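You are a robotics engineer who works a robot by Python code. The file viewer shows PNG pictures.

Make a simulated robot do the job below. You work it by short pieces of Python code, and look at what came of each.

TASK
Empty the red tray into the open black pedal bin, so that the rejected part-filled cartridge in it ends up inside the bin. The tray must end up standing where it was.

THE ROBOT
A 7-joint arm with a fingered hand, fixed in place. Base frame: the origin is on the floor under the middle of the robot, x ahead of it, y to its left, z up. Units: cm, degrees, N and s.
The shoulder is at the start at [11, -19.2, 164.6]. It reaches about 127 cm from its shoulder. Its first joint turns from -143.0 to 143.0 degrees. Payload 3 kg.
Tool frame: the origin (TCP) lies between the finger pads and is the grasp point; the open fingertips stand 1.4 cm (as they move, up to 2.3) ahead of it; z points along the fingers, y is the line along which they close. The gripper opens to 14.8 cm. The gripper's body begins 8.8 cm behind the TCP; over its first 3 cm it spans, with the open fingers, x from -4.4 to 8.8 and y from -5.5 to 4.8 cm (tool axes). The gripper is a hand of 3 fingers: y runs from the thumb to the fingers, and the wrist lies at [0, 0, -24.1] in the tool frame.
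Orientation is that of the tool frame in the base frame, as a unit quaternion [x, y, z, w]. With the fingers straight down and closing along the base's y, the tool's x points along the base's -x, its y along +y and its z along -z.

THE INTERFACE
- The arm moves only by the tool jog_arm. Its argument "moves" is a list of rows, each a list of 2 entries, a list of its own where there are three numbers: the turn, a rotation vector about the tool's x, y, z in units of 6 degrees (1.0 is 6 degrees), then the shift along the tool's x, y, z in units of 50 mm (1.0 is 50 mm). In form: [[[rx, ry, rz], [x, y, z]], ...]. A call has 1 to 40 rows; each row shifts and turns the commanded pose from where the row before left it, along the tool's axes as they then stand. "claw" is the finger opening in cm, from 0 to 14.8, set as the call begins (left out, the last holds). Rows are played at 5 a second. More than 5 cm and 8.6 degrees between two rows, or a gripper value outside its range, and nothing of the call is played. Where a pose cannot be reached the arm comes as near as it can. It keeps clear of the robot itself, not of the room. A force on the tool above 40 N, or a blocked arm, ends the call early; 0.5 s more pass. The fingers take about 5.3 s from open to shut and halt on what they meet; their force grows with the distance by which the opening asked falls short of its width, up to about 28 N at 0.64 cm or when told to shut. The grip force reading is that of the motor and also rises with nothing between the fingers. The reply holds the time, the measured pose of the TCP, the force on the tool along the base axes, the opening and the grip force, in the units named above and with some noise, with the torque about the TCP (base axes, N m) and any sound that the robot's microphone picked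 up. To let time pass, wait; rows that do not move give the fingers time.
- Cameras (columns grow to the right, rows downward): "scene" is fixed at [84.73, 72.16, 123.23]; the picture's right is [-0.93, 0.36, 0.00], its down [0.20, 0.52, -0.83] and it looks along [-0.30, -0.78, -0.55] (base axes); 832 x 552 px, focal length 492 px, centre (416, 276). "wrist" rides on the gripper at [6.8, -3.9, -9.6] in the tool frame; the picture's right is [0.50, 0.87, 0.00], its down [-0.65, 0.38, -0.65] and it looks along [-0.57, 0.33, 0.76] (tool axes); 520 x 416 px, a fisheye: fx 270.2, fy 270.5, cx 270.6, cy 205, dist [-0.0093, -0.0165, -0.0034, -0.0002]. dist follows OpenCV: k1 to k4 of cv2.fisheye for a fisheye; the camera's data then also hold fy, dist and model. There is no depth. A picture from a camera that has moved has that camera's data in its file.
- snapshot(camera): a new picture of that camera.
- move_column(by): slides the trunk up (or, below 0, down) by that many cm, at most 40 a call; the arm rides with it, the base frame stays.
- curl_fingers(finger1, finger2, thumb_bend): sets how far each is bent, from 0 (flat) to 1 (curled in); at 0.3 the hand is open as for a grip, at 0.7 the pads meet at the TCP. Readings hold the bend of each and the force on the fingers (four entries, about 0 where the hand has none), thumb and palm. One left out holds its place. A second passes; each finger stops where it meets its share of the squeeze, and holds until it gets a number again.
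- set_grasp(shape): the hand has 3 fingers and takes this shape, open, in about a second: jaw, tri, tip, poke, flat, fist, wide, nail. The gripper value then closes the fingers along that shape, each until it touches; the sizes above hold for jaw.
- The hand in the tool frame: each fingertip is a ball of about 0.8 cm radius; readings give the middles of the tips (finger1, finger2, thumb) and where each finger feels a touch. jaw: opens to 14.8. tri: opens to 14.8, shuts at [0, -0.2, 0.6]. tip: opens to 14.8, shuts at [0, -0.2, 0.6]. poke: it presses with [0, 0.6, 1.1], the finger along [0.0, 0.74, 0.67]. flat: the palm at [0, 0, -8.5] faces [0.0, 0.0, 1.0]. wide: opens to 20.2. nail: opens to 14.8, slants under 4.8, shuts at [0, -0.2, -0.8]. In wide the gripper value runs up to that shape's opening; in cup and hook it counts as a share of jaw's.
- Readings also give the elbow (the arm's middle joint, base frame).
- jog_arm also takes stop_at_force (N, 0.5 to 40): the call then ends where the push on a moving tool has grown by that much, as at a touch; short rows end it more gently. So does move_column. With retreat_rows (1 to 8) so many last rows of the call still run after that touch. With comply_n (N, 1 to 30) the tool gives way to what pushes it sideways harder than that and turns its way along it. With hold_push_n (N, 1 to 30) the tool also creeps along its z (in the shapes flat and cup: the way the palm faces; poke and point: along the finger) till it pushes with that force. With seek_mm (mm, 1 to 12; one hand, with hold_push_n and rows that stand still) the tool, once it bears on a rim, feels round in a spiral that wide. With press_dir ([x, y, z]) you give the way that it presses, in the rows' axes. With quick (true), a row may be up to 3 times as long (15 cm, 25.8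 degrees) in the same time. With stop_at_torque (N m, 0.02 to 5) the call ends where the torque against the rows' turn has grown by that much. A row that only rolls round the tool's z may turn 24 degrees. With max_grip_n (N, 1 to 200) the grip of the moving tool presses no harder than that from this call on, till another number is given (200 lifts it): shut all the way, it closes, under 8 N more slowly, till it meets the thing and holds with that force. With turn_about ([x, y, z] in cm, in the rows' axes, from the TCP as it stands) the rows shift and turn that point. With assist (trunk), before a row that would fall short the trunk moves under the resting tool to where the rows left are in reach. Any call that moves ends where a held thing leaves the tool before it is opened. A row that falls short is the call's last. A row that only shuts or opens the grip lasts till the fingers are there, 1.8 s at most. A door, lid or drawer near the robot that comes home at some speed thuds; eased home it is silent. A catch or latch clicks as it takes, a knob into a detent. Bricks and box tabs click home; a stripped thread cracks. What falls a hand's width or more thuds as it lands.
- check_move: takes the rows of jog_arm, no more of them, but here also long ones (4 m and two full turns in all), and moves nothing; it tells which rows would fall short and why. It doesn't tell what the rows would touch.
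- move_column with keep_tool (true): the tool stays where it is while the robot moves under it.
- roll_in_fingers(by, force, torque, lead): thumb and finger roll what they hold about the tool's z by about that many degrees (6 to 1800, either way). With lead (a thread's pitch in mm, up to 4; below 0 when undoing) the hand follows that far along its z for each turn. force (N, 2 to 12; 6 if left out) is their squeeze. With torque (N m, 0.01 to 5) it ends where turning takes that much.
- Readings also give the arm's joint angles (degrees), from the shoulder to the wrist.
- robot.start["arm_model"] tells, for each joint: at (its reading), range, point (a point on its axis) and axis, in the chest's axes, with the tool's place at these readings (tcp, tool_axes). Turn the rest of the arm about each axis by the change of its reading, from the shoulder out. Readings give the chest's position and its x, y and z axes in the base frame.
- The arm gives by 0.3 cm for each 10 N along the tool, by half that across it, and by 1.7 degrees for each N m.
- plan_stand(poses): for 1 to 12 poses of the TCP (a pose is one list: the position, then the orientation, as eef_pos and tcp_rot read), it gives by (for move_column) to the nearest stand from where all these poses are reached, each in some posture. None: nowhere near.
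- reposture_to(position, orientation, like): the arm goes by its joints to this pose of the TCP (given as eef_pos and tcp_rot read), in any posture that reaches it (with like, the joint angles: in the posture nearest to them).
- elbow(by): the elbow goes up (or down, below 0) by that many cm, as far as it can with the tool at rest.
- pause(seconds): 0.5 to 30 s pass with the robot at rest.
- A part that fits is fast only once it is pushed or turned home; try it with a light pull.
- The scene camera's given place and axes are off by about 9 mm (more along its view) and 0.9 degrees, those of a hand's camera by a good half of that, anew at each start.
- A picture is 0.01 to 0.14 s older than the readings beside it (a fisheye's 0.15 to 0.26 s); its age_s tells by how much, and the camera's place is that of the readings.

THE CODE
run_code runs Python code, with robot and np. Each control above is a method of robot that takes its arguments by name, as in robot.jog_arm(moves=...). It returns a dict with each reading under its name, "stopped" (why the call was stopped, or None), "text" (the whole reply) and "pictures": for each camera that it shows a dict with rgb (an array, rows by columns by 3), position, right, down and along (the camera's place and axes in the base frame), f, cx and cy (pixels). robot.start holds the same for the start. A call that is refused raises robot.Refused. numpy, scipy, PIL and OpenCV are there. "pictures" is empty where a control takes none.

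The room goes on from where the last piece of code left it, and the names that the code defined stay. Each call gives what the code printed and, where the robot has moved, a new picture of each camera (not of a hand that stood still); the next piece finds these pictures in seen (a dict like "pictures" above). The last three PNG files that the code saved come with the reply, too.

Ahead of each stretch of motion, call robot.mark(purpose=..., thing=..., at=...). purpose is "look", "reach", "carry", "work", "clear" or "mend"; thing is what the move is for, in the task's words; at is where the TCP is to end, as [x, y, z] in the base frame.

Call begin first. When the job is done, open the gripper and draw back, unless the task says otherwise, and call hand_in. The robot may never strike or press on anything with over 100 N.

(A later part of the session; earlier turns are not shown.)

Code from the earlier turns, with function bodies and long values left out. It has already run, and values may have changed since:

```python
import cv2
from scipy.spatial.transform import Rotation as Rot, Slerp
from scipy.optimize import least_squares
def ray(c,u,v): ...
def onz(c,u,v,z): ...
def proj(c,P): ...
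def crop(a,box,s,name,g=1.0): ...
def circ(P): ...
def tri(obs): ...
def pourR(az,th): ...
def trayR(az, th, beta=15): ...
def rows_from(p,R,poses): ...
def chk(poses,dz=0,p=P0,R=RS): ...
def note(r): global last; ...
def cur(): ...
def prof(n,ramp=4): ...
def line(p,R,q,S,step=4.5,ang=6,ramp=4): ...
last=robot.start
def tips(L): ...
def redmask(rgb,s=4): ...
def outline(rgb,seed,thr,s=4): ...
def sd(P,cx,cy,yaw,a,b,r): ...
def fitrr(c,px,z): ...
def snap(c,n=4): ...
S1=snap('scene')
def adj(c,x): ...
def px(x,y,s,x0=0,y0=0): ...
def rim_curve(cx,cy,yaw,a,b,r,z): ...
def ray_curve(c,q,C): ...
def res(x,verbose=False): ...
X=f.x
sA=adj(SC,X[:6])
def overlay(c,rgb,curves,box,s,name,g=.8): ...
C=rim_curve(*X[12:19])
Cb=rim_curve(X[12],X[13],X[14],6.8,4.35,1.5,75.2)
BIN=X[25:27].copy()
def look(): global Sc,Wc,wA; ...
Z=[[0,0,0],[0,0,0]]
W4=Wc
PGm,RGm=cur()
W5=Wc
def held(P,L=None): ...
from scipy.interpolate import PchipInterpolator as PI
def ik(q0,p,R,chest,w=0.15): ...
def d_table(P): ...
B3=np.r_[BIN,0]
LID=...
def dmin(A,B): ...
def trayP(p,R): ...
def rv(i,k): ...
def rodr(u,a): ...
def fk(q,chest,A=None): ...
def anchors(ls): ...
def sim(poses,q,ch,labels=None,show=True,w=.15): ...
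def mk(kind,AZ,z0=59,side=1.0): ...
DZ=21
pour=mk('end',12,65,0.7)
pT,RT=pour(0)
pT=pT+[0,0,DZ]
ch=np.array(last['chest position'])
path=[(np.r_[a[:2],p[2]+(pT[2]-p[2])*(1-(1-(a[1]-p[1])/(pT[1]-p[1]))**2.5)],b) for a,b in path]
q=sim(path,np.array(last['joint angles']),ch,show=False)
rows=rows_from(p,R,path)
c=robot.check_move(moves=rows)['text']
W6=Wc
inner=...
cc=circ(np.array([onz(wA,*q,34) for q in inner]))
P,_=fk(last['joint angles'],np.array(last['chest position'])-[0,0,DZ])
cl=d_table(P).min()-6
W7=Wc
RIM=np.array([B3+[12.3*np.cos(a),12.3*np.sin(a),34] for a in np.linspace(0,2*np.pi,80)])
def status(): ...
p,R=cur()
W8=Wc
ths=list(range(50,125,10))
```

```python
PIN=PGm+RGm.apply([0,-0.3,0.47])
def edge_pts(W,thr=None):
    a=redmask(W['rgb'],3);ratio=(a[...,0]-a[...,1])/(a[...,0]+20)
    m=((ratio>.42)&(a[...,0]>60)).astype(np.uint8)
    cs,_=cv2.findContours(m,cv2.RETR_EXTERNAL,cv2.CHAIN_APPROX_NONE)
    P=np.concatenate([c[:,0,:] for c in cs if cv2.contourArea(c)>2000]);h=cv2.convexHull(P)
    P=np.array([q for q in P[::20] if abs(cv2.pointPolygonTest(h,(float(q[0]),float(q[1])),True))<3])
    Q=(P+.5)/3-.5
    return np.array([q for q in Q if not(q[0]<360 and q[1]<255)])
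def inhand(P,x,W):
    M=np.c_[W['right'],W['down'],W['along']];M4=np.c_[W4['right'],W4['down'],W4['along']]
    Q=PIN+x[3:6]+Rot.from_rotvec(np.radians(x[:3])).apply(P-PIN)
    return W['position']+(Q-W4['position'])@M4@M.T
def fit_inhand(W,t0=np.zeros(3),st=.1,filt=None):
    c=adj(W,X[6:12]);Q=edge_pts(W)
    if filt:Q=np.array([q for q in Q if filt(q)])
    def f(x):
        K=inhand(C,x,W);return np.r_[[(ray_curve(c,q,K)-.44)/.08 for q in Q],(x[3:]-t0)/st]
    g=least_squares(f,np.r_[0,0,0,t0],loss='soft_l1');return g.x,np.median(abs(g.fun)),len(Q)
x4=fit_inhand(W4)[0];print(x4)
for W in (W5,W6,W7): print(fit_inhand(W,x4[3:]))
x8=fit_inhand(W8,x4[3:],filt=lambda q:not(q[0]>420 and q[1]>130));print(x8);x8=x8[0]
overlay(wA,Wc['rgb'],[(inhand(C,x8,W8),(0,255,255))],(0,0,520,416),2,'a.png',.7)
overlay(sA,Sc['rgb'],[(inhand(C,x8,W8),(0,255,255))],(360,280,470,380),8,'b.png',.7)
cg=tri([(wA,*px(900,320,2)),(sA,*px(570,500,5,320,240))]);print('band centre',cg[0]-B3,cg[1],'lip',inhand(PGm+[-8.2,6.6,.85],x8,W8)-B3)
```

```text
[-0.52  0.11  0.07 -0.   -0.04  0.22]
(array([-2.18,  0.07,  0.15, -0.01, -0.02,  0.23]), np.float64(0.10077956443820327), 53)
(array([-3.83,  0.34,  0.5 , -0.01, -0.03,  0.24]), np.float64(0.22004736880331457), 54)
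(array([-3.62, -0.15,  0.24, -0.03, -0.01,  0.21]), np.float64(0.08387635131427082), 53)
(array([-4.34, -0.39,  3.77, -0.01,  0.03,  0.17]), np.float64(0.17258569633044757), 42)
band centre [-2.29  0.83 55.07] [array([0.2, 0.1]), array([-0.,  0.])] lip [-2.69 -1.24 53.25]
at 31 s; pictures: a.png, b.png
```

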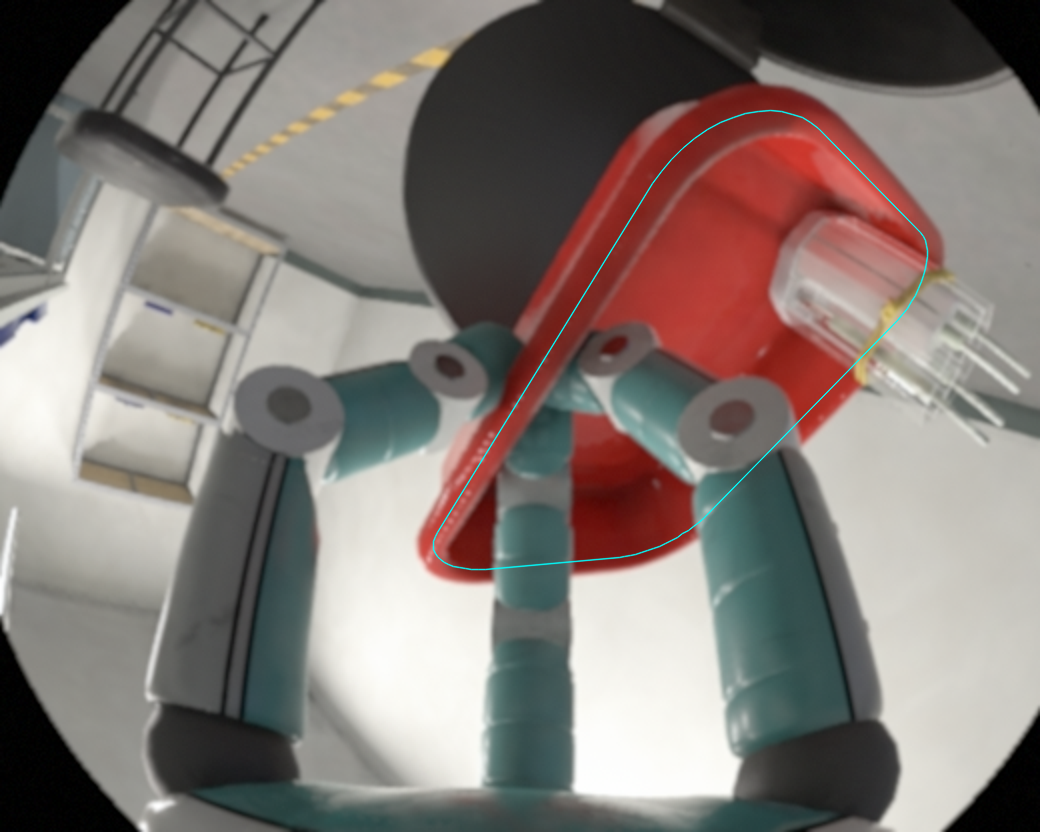

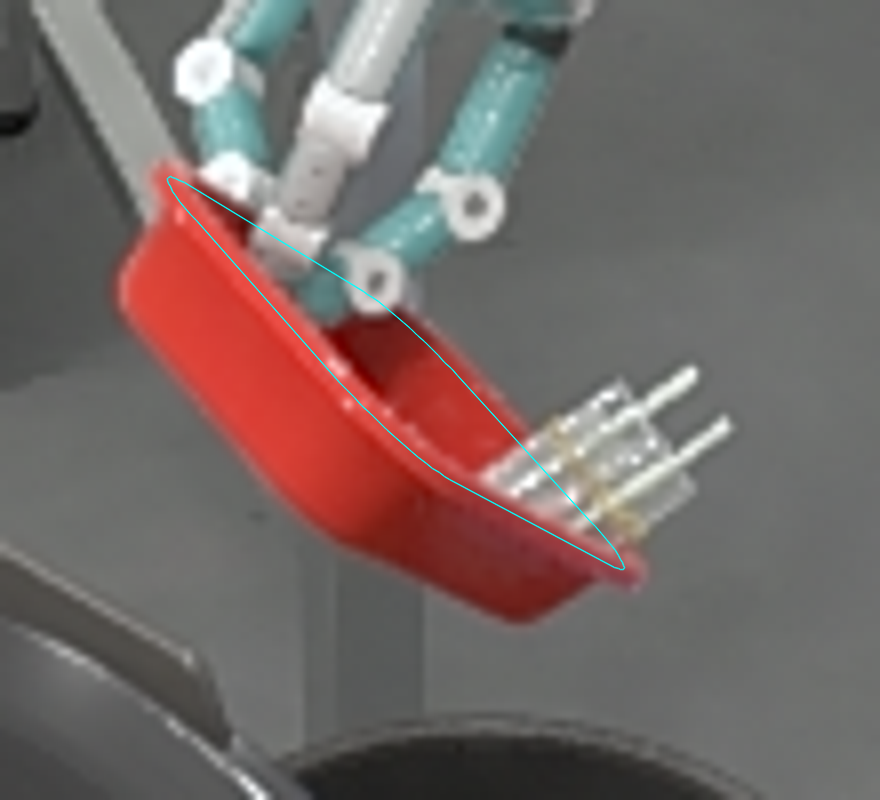

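```python
lf=np.array([-np.sin(np.radians(12)),np.cos(np.radians(12)),0])
kF=PI([0,50,75,130],[0,0,1,1])
def pour2(t):
    a,b=pour(t);return a+kF(t)*(-0.9*lf+[-0.3,0,-1.3]),b
ths=[52,55,58.5,62,65.5,69,72,75,77.5,80,82.5,85,87.5,90,92.5,95,97.5,100,102.5,105,107,108]
p,R=cur();rows=rows_from(p,R,[pour2(t) for t in ths])+[Z,Z]
c=robot.check_move(moves=rows)['text'];print(c);assert 'every row' in c
note(robot.jog_arm(moves=rows));status()
look();W9=Wc
crop(Wc['rgb'],(0,0,520,416),2,'a.png',.7)
crop(Sc['rgb'],(320,260,560,480),5,'b.png',.6)
```

```text
every row is in reach
fingertips at the last pose, as now bent (base frame): [[59.4, -5.3, 51.7], [59.0, -5.1, 52.6], [59.6, -6.4, 52.5]]
time: 35.8
eef_pos: [58.8, -5.78, 52.08]
tcp_rot: [-0.221, 0.57, 0.093, 0.786]
contact_force: [0.6, 0.0, -1.8]
mean force: [0.06, -0.25, -1.12]
ft_torque: [-0.02, 0.0, 0.02]
width: 0.46
finger_force: 28.2
shape: jaw
bend: [0.71, 0.71, 0.68]
finger forces: [0.0, 0.0, 0.1, 0.0, 26.8, 0.0]
fingertips: [[0.59, 0.3, 0.5], [-0.39, 0.46, 0.45], [-0.02, -0.86, 0.39]]
touch: [-, -, [0.1, -0.53, 0.5]]
joint angles: [-21.8, -2.5, 5.0, 11.6, -2.2, 22.2, -92.9]
elbow: [15.14, -23.54, 62.2]
joints allow a turn about the tool's z of: [290.0, -90.0]
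trunk travel left (down, up): [-44.4, 44.6]
chest position: [0.12, -0.15, 124.13]
chest axes: [[1.0, 0.0, -0.0005], [0.0, 1.0, 0.0013], [0.0005, -0.0013, 1.0]]
heard: thud
arm-table 10.1 tray-lid 7.3 lip [ 3.18 -0.5  43.04]
at 36 s; pictures: scene, wrist, a.png, b.png
```

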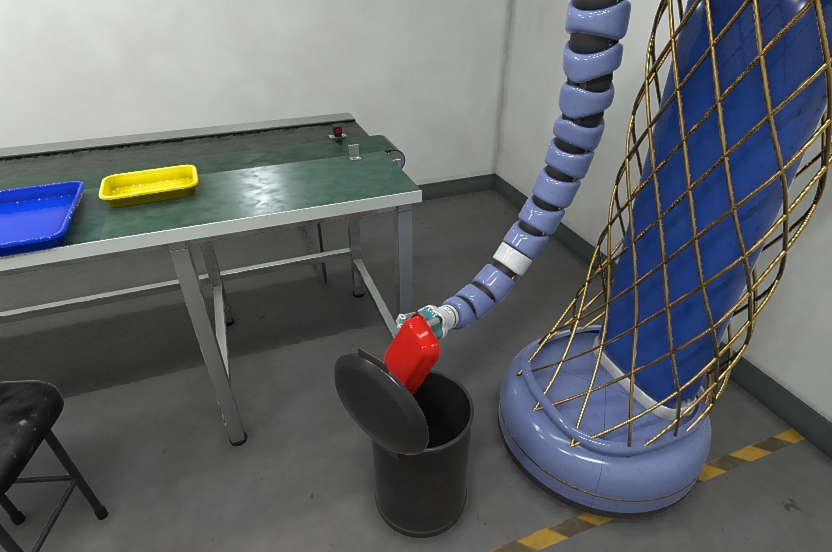

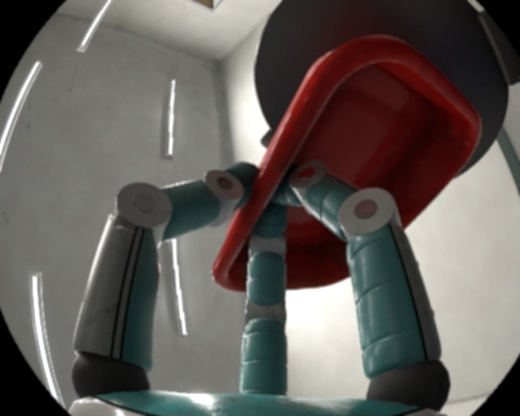

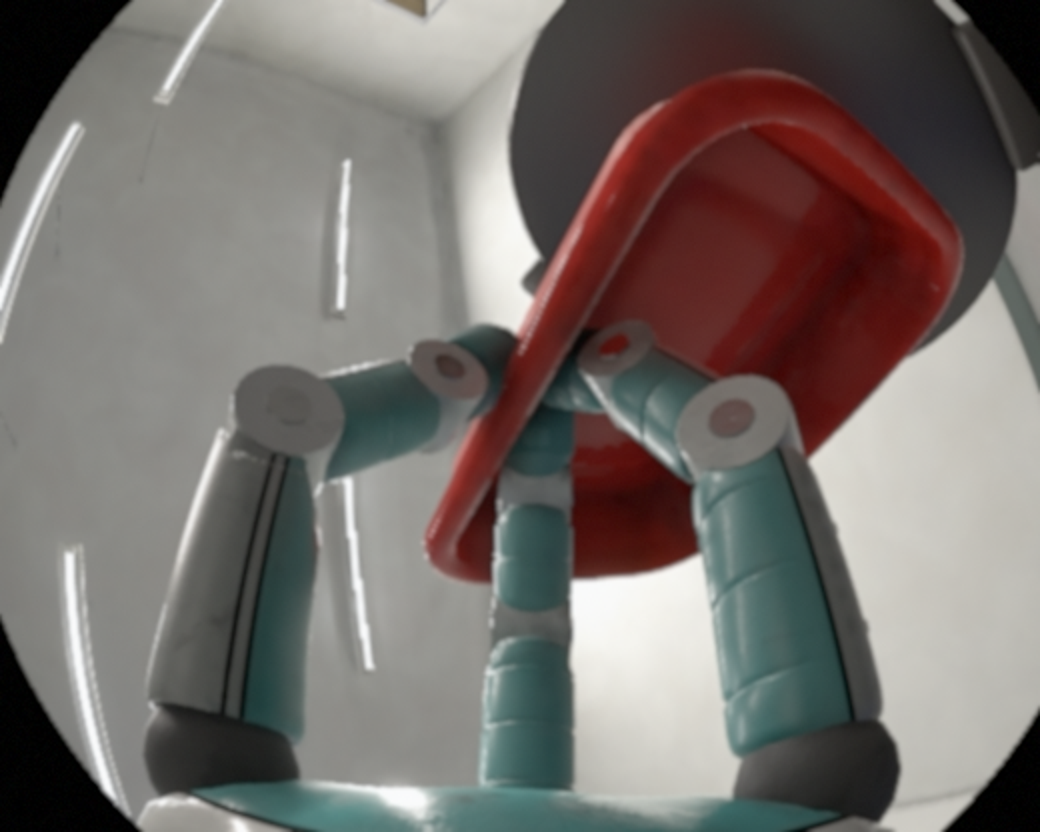

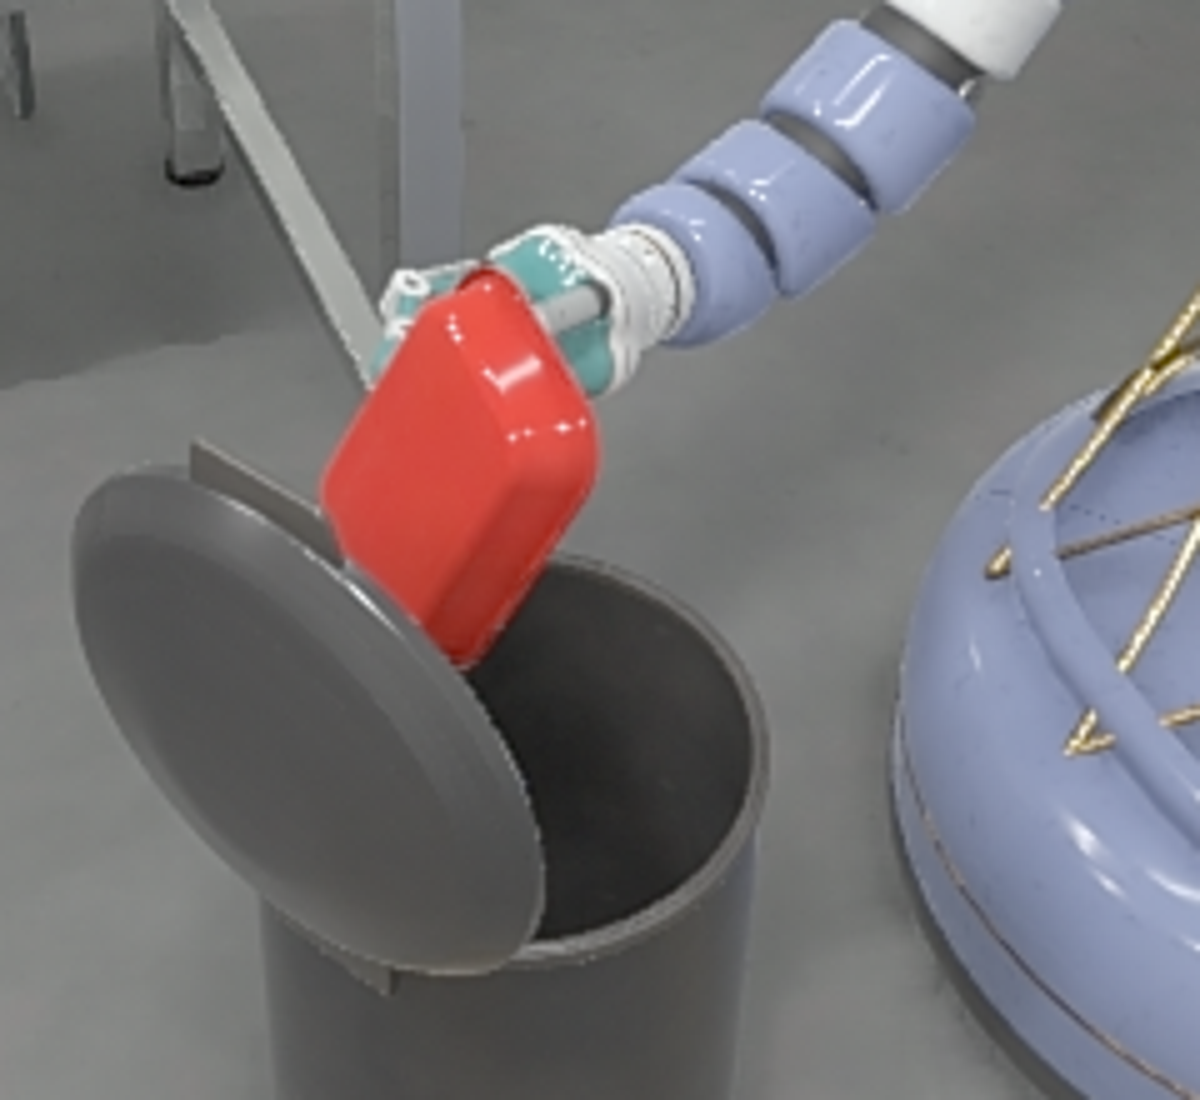

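```python
M4=np.c_[W4['right'],W4['down'],W4['along']]
def camat(a,b):
    T=b*RGm.inv();d=dict(W4);d['position']=a+T.apply(W4['position']-PGm);d['right'],d['down'],d['along']=T.apply(M4.T);return adj(d,X[6:12])
FL=np.array([B3+[x,y,3] for x in np.arange(-10,10.1,1) for y in np.arange(-10,10.1,1) if np.hypot(x,y)<9.5])
def cover(a,b):
    c=camat(a,b);u=proj(c,FL);o=c['position'];H=o+(FL-o)*((34-o[2])/(3-o[2]))
    return np.mean((u[:,1]>0)&(np.linalg.norm((H-B3)[:,:2],axis=1)<11.5))
for pos in ([58,-5,85],[58,-8,85],[60,-8,85],[60,-12,85]):
    print(pos,[round(cover(np.array(pos),trayR(az,th,10)*RGm),2) for az in (12,0) for th in (0,-3,-6)])
robot.mark(purpose='carry',thing='red tray',at=[float(v) for v in PGm])
P,_=fk(last['joint angles'],np.array(last['chest position']));A=np.concatenate([np.linspace(P[i],P[i+1],3) for i in range(len(P)-1)])
cl=min(d_table(A+[0,0,h]).min()-6 for h in range(22));cl2=min(dmin(trayP(*cur())+[0,0,h],LID)-.5 for h in range(22));print(cl,cl2);assert cl>4 and cl2>3
note(robot.move_column(by=21))
p,R=cur();path=line(p,R,[58,-5.5,85],trayR(6,-5,10)*RGm,ang=7.5,ramp=3)
sim(path[::3],np.array(last['joint angles']),np.array(last['chest position']),w=.02)
rows=rows_from(p,R,path);c=robot.check_move(moves=rows)['text'];print(c);assert 'every row' in c
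note(robot.jog_arm(moves=rows))
look();W10=Wc
crop(Wc['rgb'],(150,0,330,140),7,'a.png',.6)
print(fit_inhand(W9,x4[3:]),fit_inhand(W10,x4[3:]))
```

```text
[58, -5, 85] [np.float64(0.8), np.float64(0.96), np.float64(1.0), np.float64(0.74), np.float64(0.93), np.float64(1.0)]
[58, -8, 85] [np.float64(0.9), np.float64(0.98), np.float64(0.99), np.float64(0.84), np.float64(0.99), np.float64(1.0)]
[60, -8, 85] [np.float64(0.84), np.float64(0.97), np.float64(0.99), np.float64(0.75), np.float64(0.93), np.float64(1.0)]
[60, -12, 85] [np.float64(0.88), np.float64(0.88), np.float64(0.88), np.float64(0.83), np.float64(0.91), np.float64(0.92)]
9.146248532713118 7.263636154826662
time: 38.9
eef_pos: [58.8, -5.82, 73.01]
tcp_rot: [-0.221, 0.57, 0.092, 0.786]
contact_force: [-0.8, -1.1, -0.5]
ft_torque: [-0.04, 0.03, 0.01]
width: 0.46
finger_force: 28.1
shape: jaw
bend: [0.71, 0.71, 0.68]
finger forces: [0.0, 0.0, 0.0, 0.1, 27.0, 0.0]
fingertips: [[0.59, 0.3, 0.5], [-0.39, 0.46, 0.45], [-0.02, -0.86, 0.39]]
touch: [-, -, [0.03, -0.49, 0.45]]
joint angles: [-23.0, -2.5, 5.1, 11.5, -0.9, 22.2, -93.4]
elbow: [15.17, -23.8, 83.39]
trunk travel left (down, up): [-65.4, 23.6]
chest position: [0.09, -0.23, 145.13]
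chest axes: [[1.0, 0.0, -0.0005], [0.0, 1.0, 0.0013], [0.0005, -0.0013, 1.0]]
0 [58.8 -5.8 73.2] [-23.  -3.   5.  13.  -1.  19. -93.] e0.0 elb [ 12. -24.  90.] arm-table 9.0 arm-lid 21.9 arm-rim 30.3 tray-lid 9.6 tray-rim 31.4 cam-bin 24.6 rad 23
1 [58.7 -5.8 75.1] [-23.  -7.   8.  23.   3.   6. -87.] e0.0 elb [  7. -29.  92.] arm-table 9.5 arm-lid 24.1 arm-rim 36.3 tray-lid 12.0 tray-rim 33.5 cam-bin 27.8 rad 23
2 [58.5 -5.7 77.4] [-20.  -8.  15.  30.  16.  -9. -79.] e0.0 elb [  8. -33.  95.] arm-table 13.3 arm-lid 26.6 arm-rim 42.2 tray-lid 15.5 tray-rim 36.3 cam-bin 31.1 rad 24
3 [58.3 -5.6 79.8] [-10.  -5.  21.  33.  37. -21. -74.] e0.0 elb [ 15. -34.  98.] arm-table 17.6 arm-lid 28.8 arm-rim 47.5 tray-lid 19.2 tray-rim 39.4 cam-bin 34.3 rad 24
4 [58.2 -5.6 82.1] [ -9.   0.  23.  33.  58. -31. -67.] e0.0 elb [ 25. -34. 101.] arm-table 20.5 arm-lid 30.4 arm-rim 51.8 tray-lid 20.6 tray-rim 43.3 cam-bin 37.2 rad 25
5 [58.  -5.5 84.4] [-13.   5.  22.  30.  70. -39. -62.] e0.0 elb [ 34. -31. 103.] arm-table 22.8 arm-lid 31.3 arm-rim 54.6 tray-lid 21.0 tray-rim 47.9 cam-bin 39.5 rad 27
every row is in reach
fingertips at the last pose, as now bent (base frame): [[57.3, -5.2, 84.8], [58.3, -4.8, 84.7], [58.2, -6.1, 84.5]]
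time: 43.1
eef_pos: [58.06, -5.55, 85.13]
tcp_rot: [-0.131, 0.98, 0.136, -0.062]
contact_force: [-0.2, 0.0, -0.7]
ft_torque: [-0.05, -0.03, 0.01]
width: 0.46
finger_force: 27.7
shape: jaw
bend: [0.71, 0.71, 0.68]
finger forces: [0.0, 0.0, 0.0, 0.1, 27.2, 0.1]
fingertips: [[0.59, 0.3, 0.5], [-0.39, 0.46, 0.45], [-0.02, -0.86, 0.39]]
touch: [-, -, [-0.01, -0.47, 0.51]]
joint angles: [-19.9, 5.4, 28.5, 27.1, 81.6, -37.6, -60.7]
elbow: [43.45, -30.04, 109.11]
joints allow a turn about the tool's z of: [230.0, -110.0]
trunk travel left (down, up): [-65.4, 23.6]
chest position: [0.19, -0.27, 145.1]
chest axes: [[1.0, 0.0, -0.0014], [0.0, 1.0, 0.0014], [0.0014, -0.0014, 1.0]]
(array([-0.7 , -0.33,  6.93,  0.03,  0.06,  0.15]), np.float64(0.4350231188400121), 27) (array([-2.96, -0.57,  4.2 , -0.04, -0.01,  0.24]), np.float64(0.1844898548741158), 53)
at 43 s; pictures: scene, wrist, a.png
```

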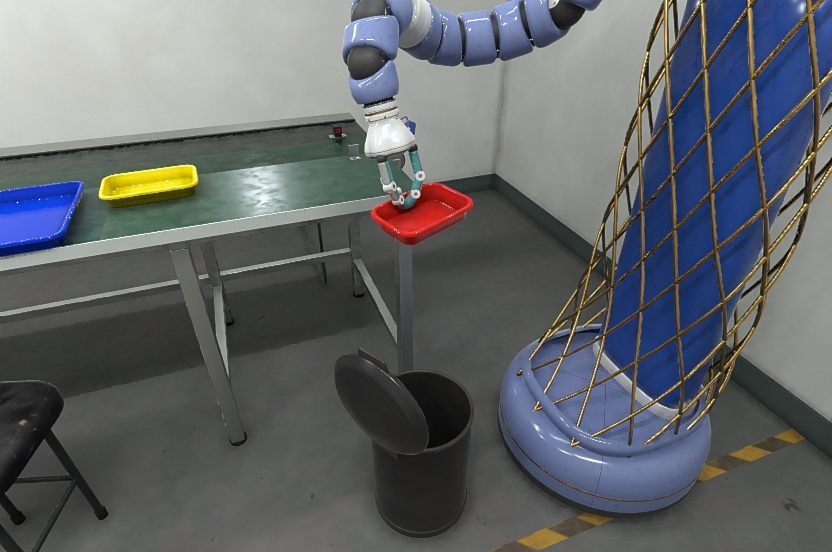

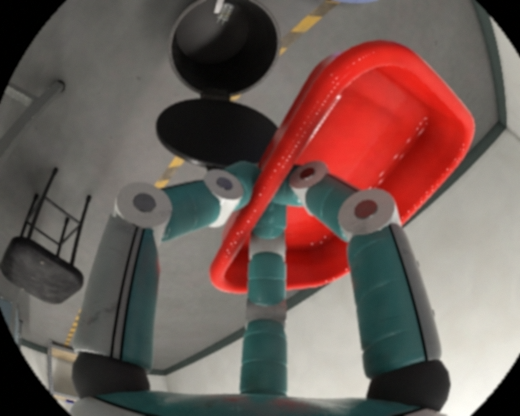

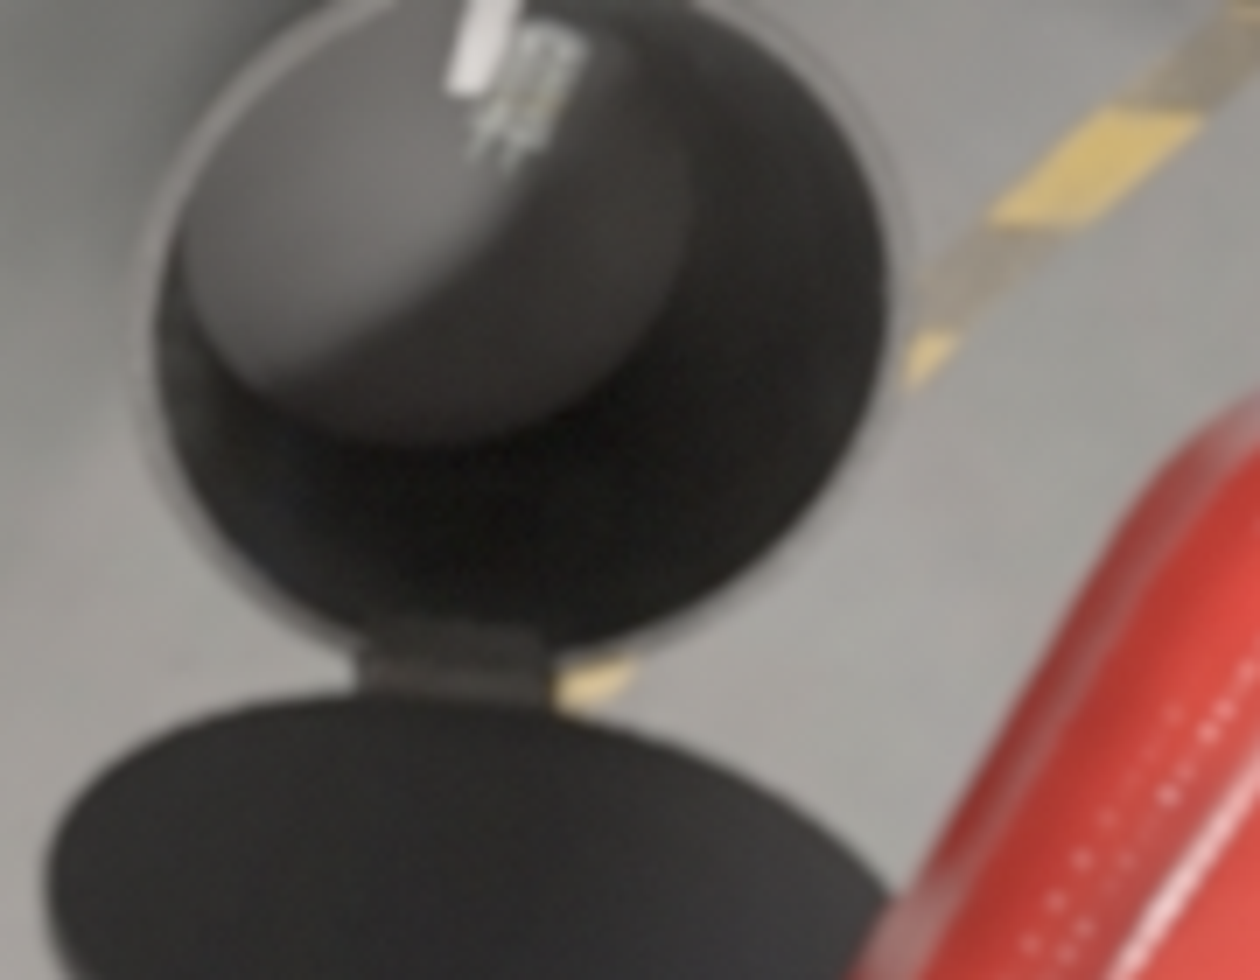

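```python
x10=fit_inhand(W10,x4[3:])[0]
T=Rot.from_rotvec(np.radians(x10[:3]-x4[:3])).inv()
RP=T*RGm;PP=PIN+T.apply(PGm-PIN);print(PP)
p,R=cur();goal=PP+[0,0,1.2]
s=prof(19,4.5);sl=Slerp([0,1],Rot.concatenate([R,RP]))
c1=p+(goal-p)*.45;c1[2]=p[2];c2=goal+[0,0,4.5]
path=[((1-t)**3*p+3*(1-t)**2*t*c1+3*(1-t)*t*t*c2+t**3*goal,sl(min(1,t*1.15))) for t in s]
rows=rows_from(p,R,path);print(max(np.linalg.norm(r[1]) for r in rows));c=robot.check_move(moves=rows)['text'];print(c);assert 'every row' in c
robot.mark(purpose='carry',thing='red tray',at=[float(v) for v in PP])
note(robot.jog_arm(moves=rows))
look();W11=Wc
x11=fit_inhand(W11,x4[3:])[0];K=inhand(C,x11,W11);print(x11,'rim offset mean',(K-C).mean(0),'z range',(K-C)[:,2].min(),(K-C)[:,2].max(),'rot',np.degrees(Rot.align_vectors(K-K.mean(0),C-C.mean(0))[0].as_rotvec()))
overlay(sA,Sc['rgb'],[(C,(0,255,255)),(Cb,(255,255,0))],(260,110,360,210),10,'b.png')
```

```text
[ 70.16 -44.94  77.77]
0.7715179017817815
every row is in reach
fingertips at the last pose, as now bent (base frame): [[69.7, -44.3, 78.6], [70.7, -44.2, 78.6], [70.2, -45.5, 78.3]]
time: 48.2
eef_pos: [70.28, -44.74, 78.98]
tcp_rot: [0.035, 0.987, 0.159, 0.0]
contact_force: [0.0, 0.3, -1.4]
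ft_torque: [-0.06, -0.01, -0.01]
width: 0.46
finger_force: 27.9
shape: jaw
bend: [0.71, 0.71, 0.68]
finger forces: [0.0, 0.0, 0.0, 0.0, 27.2, 0.1]
fingertips: [[0.52, 0.34, 0.52], [-0.39, 0.46, 0.45], [-0.02, -0.86, 0.39]]
touch: [-, -, [-0.03, -0.54, 0.43]]
joint angles: [-10.0, 12.5, 29.1, 10.6, 59.4, -34.5, -112.2]
elbow: [46.46, -42.91, 111.0]
joints allow a turn about the tool's z of: [310.0, -60.0]
trunk travel left (down, up): [-65.4, 23.6]
chest position: [0.24, -0.18, 145.15]
chest axes: [[1.0, 0.0, -0.0017], [0.0, 1.0, 0.0021], [0.0017, -0.0021, 1.0]]
[-3.79 -0.34  3.09 -0.03  0.    0.24] rim offset mean [0.06 0.24 1.15] z range 0.9847534449266107 1.3166672559831767 rot [-1.36  0.35 -0.67]
at 48 s; pictures: scene, wrist, b.png
```

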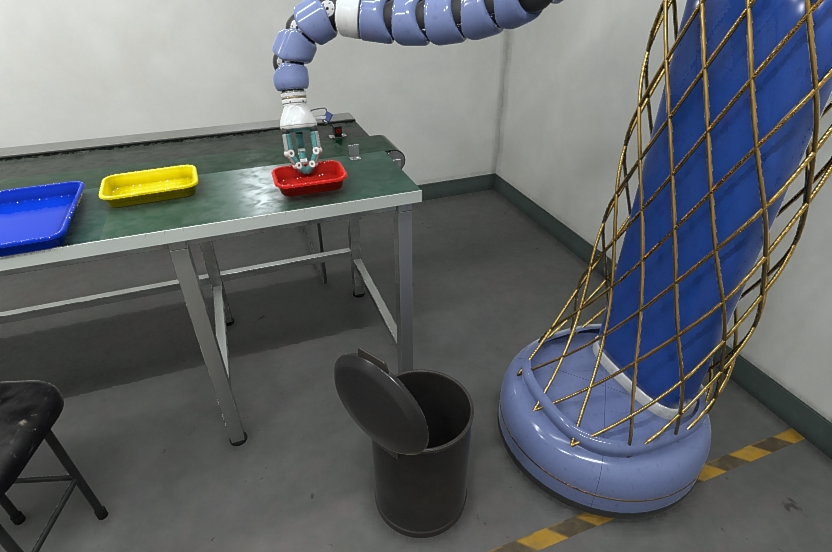

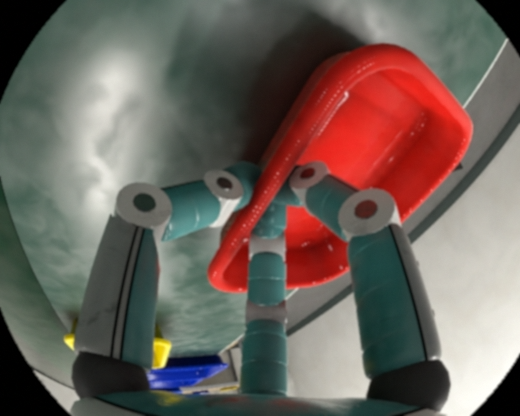

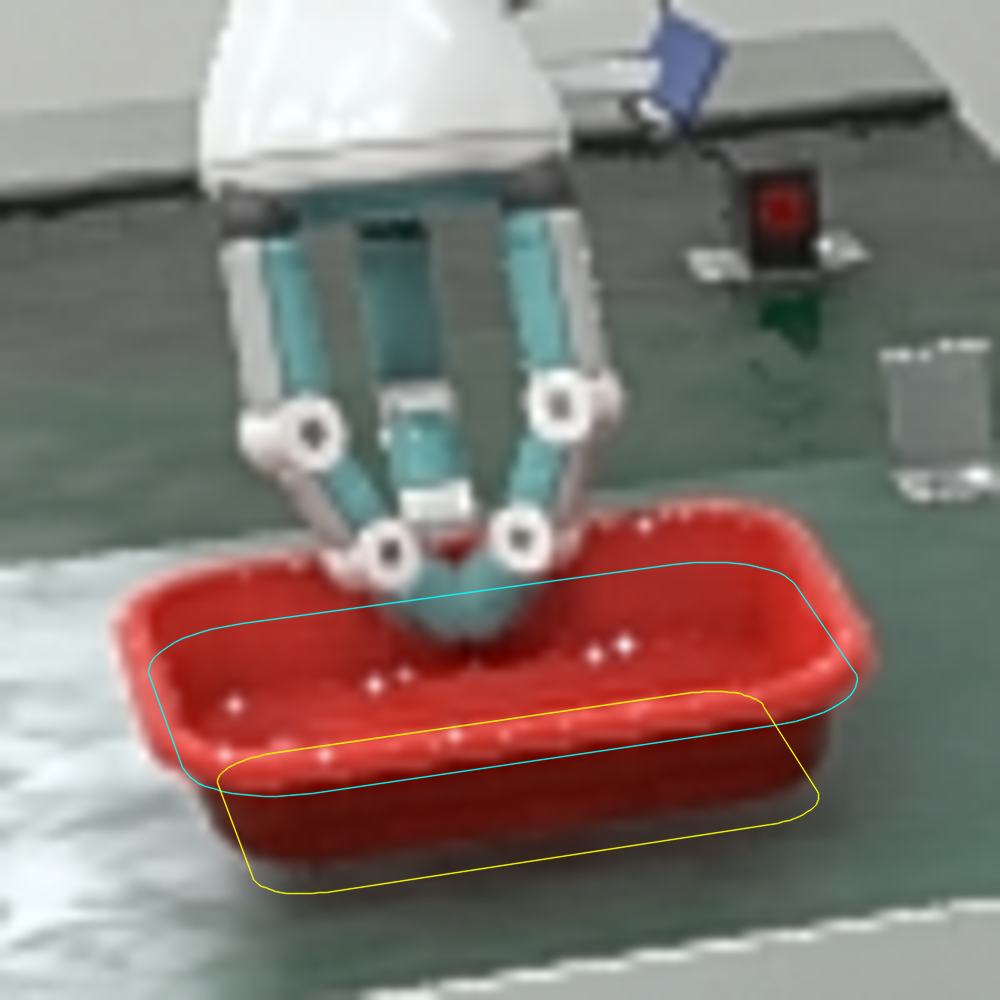

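```python
p,R=cur();goal=p+[-0.08,-0.2,-1.3];Rn=Rot.from_rotvec(np.radians([0.5,-0.2,0.6]))*R
note(robot.jog_arm(moves=rows_from(p,R,line(p,R,goal,Rn,step=.3,ramp=1.5))+[Z,Z],stop_at_force=3))
look();W12=Wc
x12=fit_inhand(W12,x4[3:])[0];K=inhand(C,x12,W12);print(x12,'rim offset mean',(K-C).mean(0),'rot',np.degrees(Rot.align_vectors(K-K.mean(0),C-C.mean(0))[0].as_rotvec()))
overlay(sA,Sc['rgb'],[(C,(0,255,255)),(Cb,(255,255,0))],(260,110,360,210),10,'b.png')
```

```text
time: 50.0
eef_pos: [70.19, -44.97, 77.66]
tcp_rot: [0.031, 0.986, 0.163, 0.0]
contact_force: [0.2, 0.7, -0.2]
mean force: [-0.67, 0.25, -0.69]
ft_torque: [0.0, 0.0, 0.02]
width: 0.46
finger_force: 27.9
shape: jaw
bend: [0.71, 0.71, 0.68]
finger forces: [0.0, 0.1, 0.0, 0.0, 27.1, 0.0]
fingertips: [[0.52, 0.34, 0.52], [-0.39, 0.46, 0.45], [-0.02, -0.86, 0.39]]
touch: [-, -, [-0.03, -0.52, 0.48]]
joint angles: [-9.1, 12.9, 28.1, 10.0, 57.4, -34.1, -114.6]
elbow: [46.6, -42.6, 110.34]
joints allow a turn about the tool's z of: [310.0, -60.0]
trunk travel left (down, up): [-65.4, 23.6]
chest position: [0.24, -0.18, 145.15]
chest axes: [[1.0, 0.0, -0.0017], [0.0, 1.0, 0.0021], [0.0017, -0.0021, 1.0]]
[-2.66 -0.35  3.29 -0.02 -0.01  0.26] rim offset mean [ 0.09 -0.04  0.04] rot [ 0.25  0.12 -0.14]
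at 50 s; pictures: scene, wrist, b.png
```

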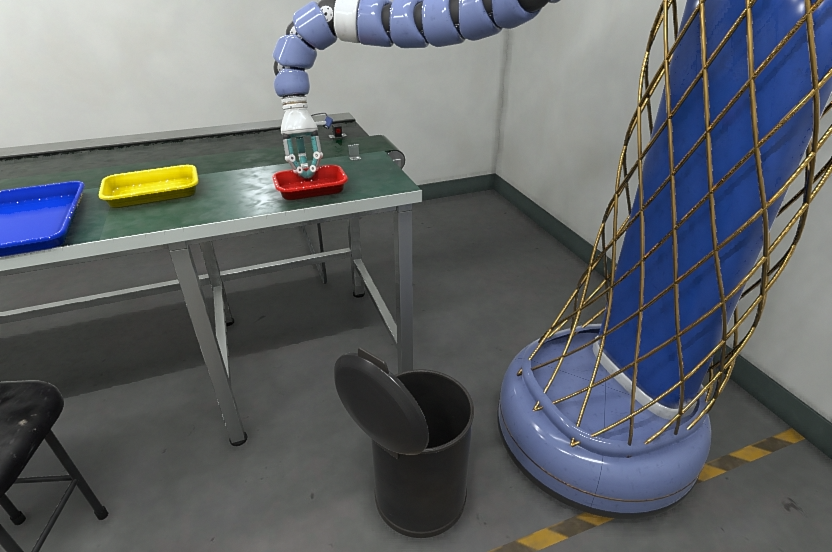

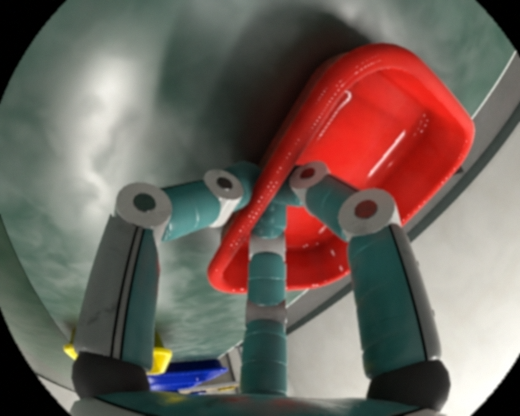

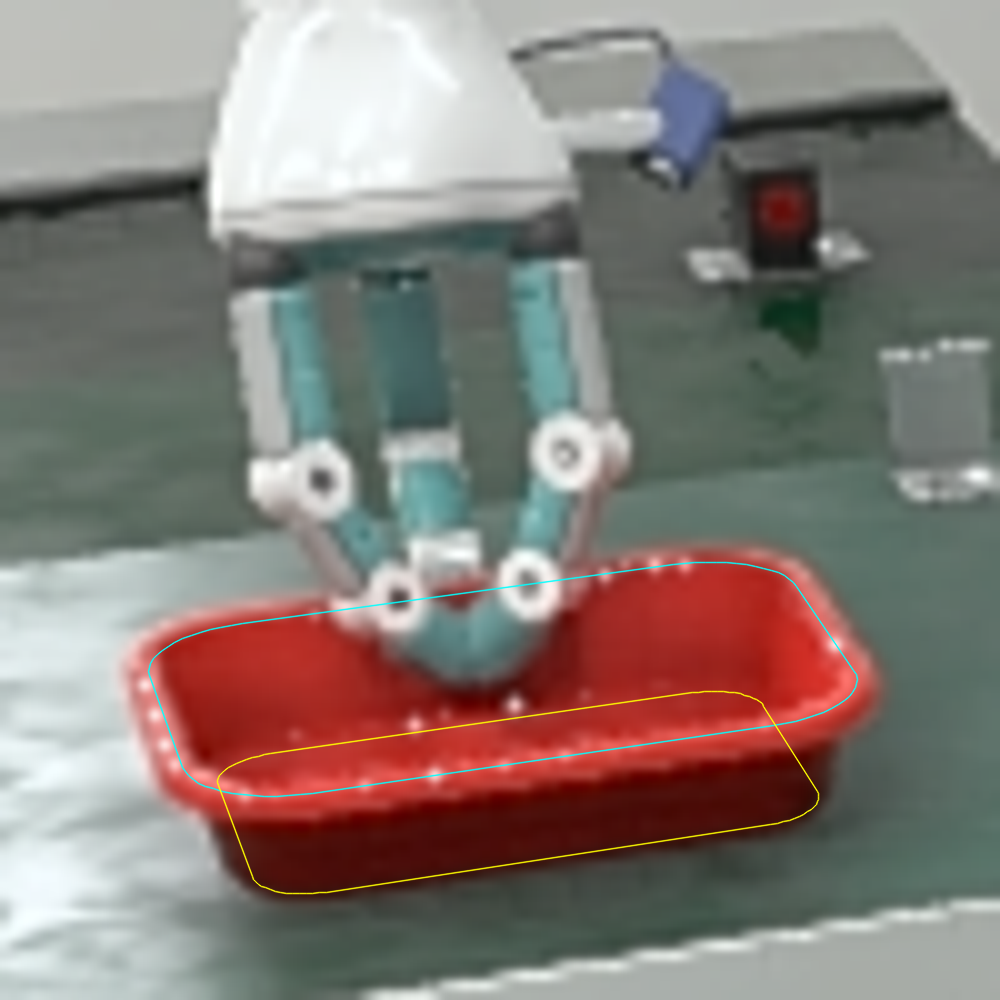

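```python
p,R=cur()
robot.mark(purpose='clear',thing='red tray',at=[float(v) for v in p+[0,0,19]])
note(robot.jog_arm(moves=[Z],claw=4.4))
assert last['width']>3.9
note(robot.move_column(by=19))
look();W13=Wc
o=outline(Wc['rgb'],None,85)[::25];o=np.array([q for q in o if abs(ray_curve(wA,q,C)-.46)<.6])
g=least_squares(lambda x:[ray_curve(wA,q,rim_curve(*x,*X[15:19]))-.46 for q in o],X[12:15],loss='soft_l1',f_scale=.05);print('tray shift',g.x-X[12:15],len(o))
overlay(sA,Sc['rgb'],[(C,(0,255,255)),(Cb,(255,255,0))],(260,110,360,210),8,'b.png')
crop(np.abs(Sc['rgb']-S1['rgb'])*4,(0,0,832,552),1,'a.png')
```

```text
time: 51.2
eef_pos: [70.2, -44.97, 77.69]
tcp_rot: [0.031, 0.986, 0.163, 0.0]
contact_force: [-0.2, 0.3, 0.5]
mean force: [0.14, -0.08, -0.06]
ft_torque: [0.01, 0.01, -0.01]
width: 4.37
finger_force: 0.0
shape: jaw
bend: [0.59, 0.58, 0.58]
finger forces: [0.0, 0.1, 0.1, 0.1, 0.0, 0.1]
fingertips: [[2.54, 1.55, 0.54], [-2.61, 1.61, 0.6], [0.05, -3.05, 0.54]]
joint angles: [-9.1, 12.9, 28.1, 10.0, 57.4, -34.1, -114.7]
elbow: [46.6, -42.6, 110.34]
joints allow a turn about the tool's z of: [310.0, -60.0]
trunk travel left (down, up): [-65.4, 23.6]
chest position: [0.24, -0.18, 145.15]
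chest axes: [[1.0, 0.0, -0.0016], [0.0, 1.0, 0.0021], [0.0016, -0.0021, 1.0]]
time: 54.1
eef_pos: [70.21, -44.94, 96.51]
tcp_rot: [0.031, 0.986, 0.163, 0.0]
contact_force: [-0.3, -0.8, 0.1]
ft_torque: [-0.02, 0.03, 0.02]
width: 4.39
finger_force: 0.0
shape: jaw
bend: [0.59, 0.58, 0.58]
finger forces: [0.0, 0.0, 0.0, 0.0, 0.0, 0.0]
fingertips: [[2.54, 1.55, 0.54], [-2.61, 1.61, 0.6], [0.05, -3.05, 0.54]]
joint angles: [-9.8, 12.9, 28.4, 9.7, 57.5, -34.0, -115.2]
elbow: [46.55, -42.55, 129.33]
trunk travel left (down, up): [-84.4, 4.6]
chest position: [0.22, -0.41, 164.1]
chest axes: [[1.0, 0.0, -0.0017], [0.0, 1.0, 0.002], [0.0017, -0.002, 1.0]]
tray shift [ 0.23  0.24 -0.32] 63
at 54 s; pictures: scene, wrist, b.png, a.png
```

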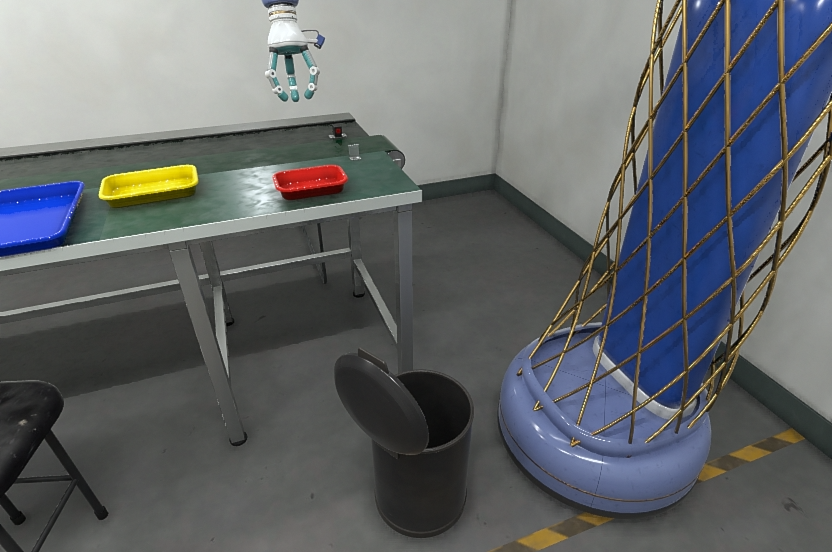

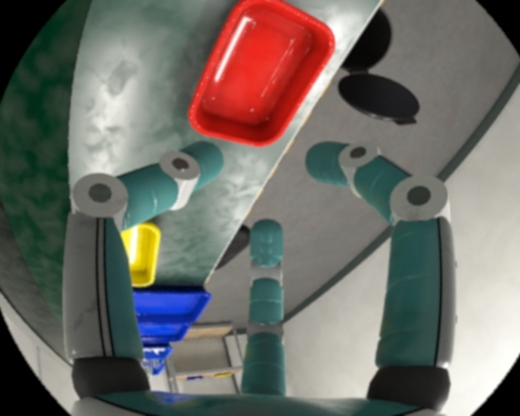

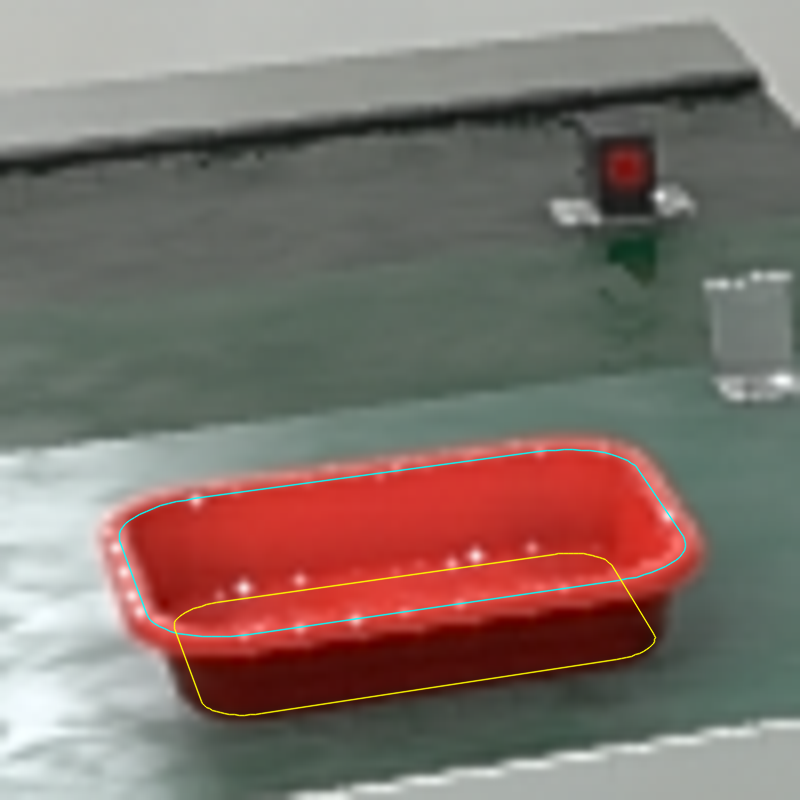

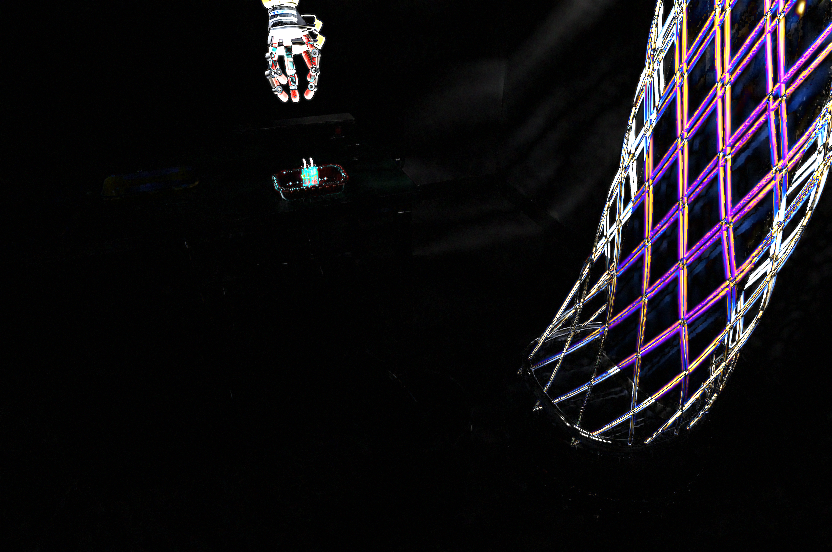

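Request:
hand_in()

```text
Handed in.
```

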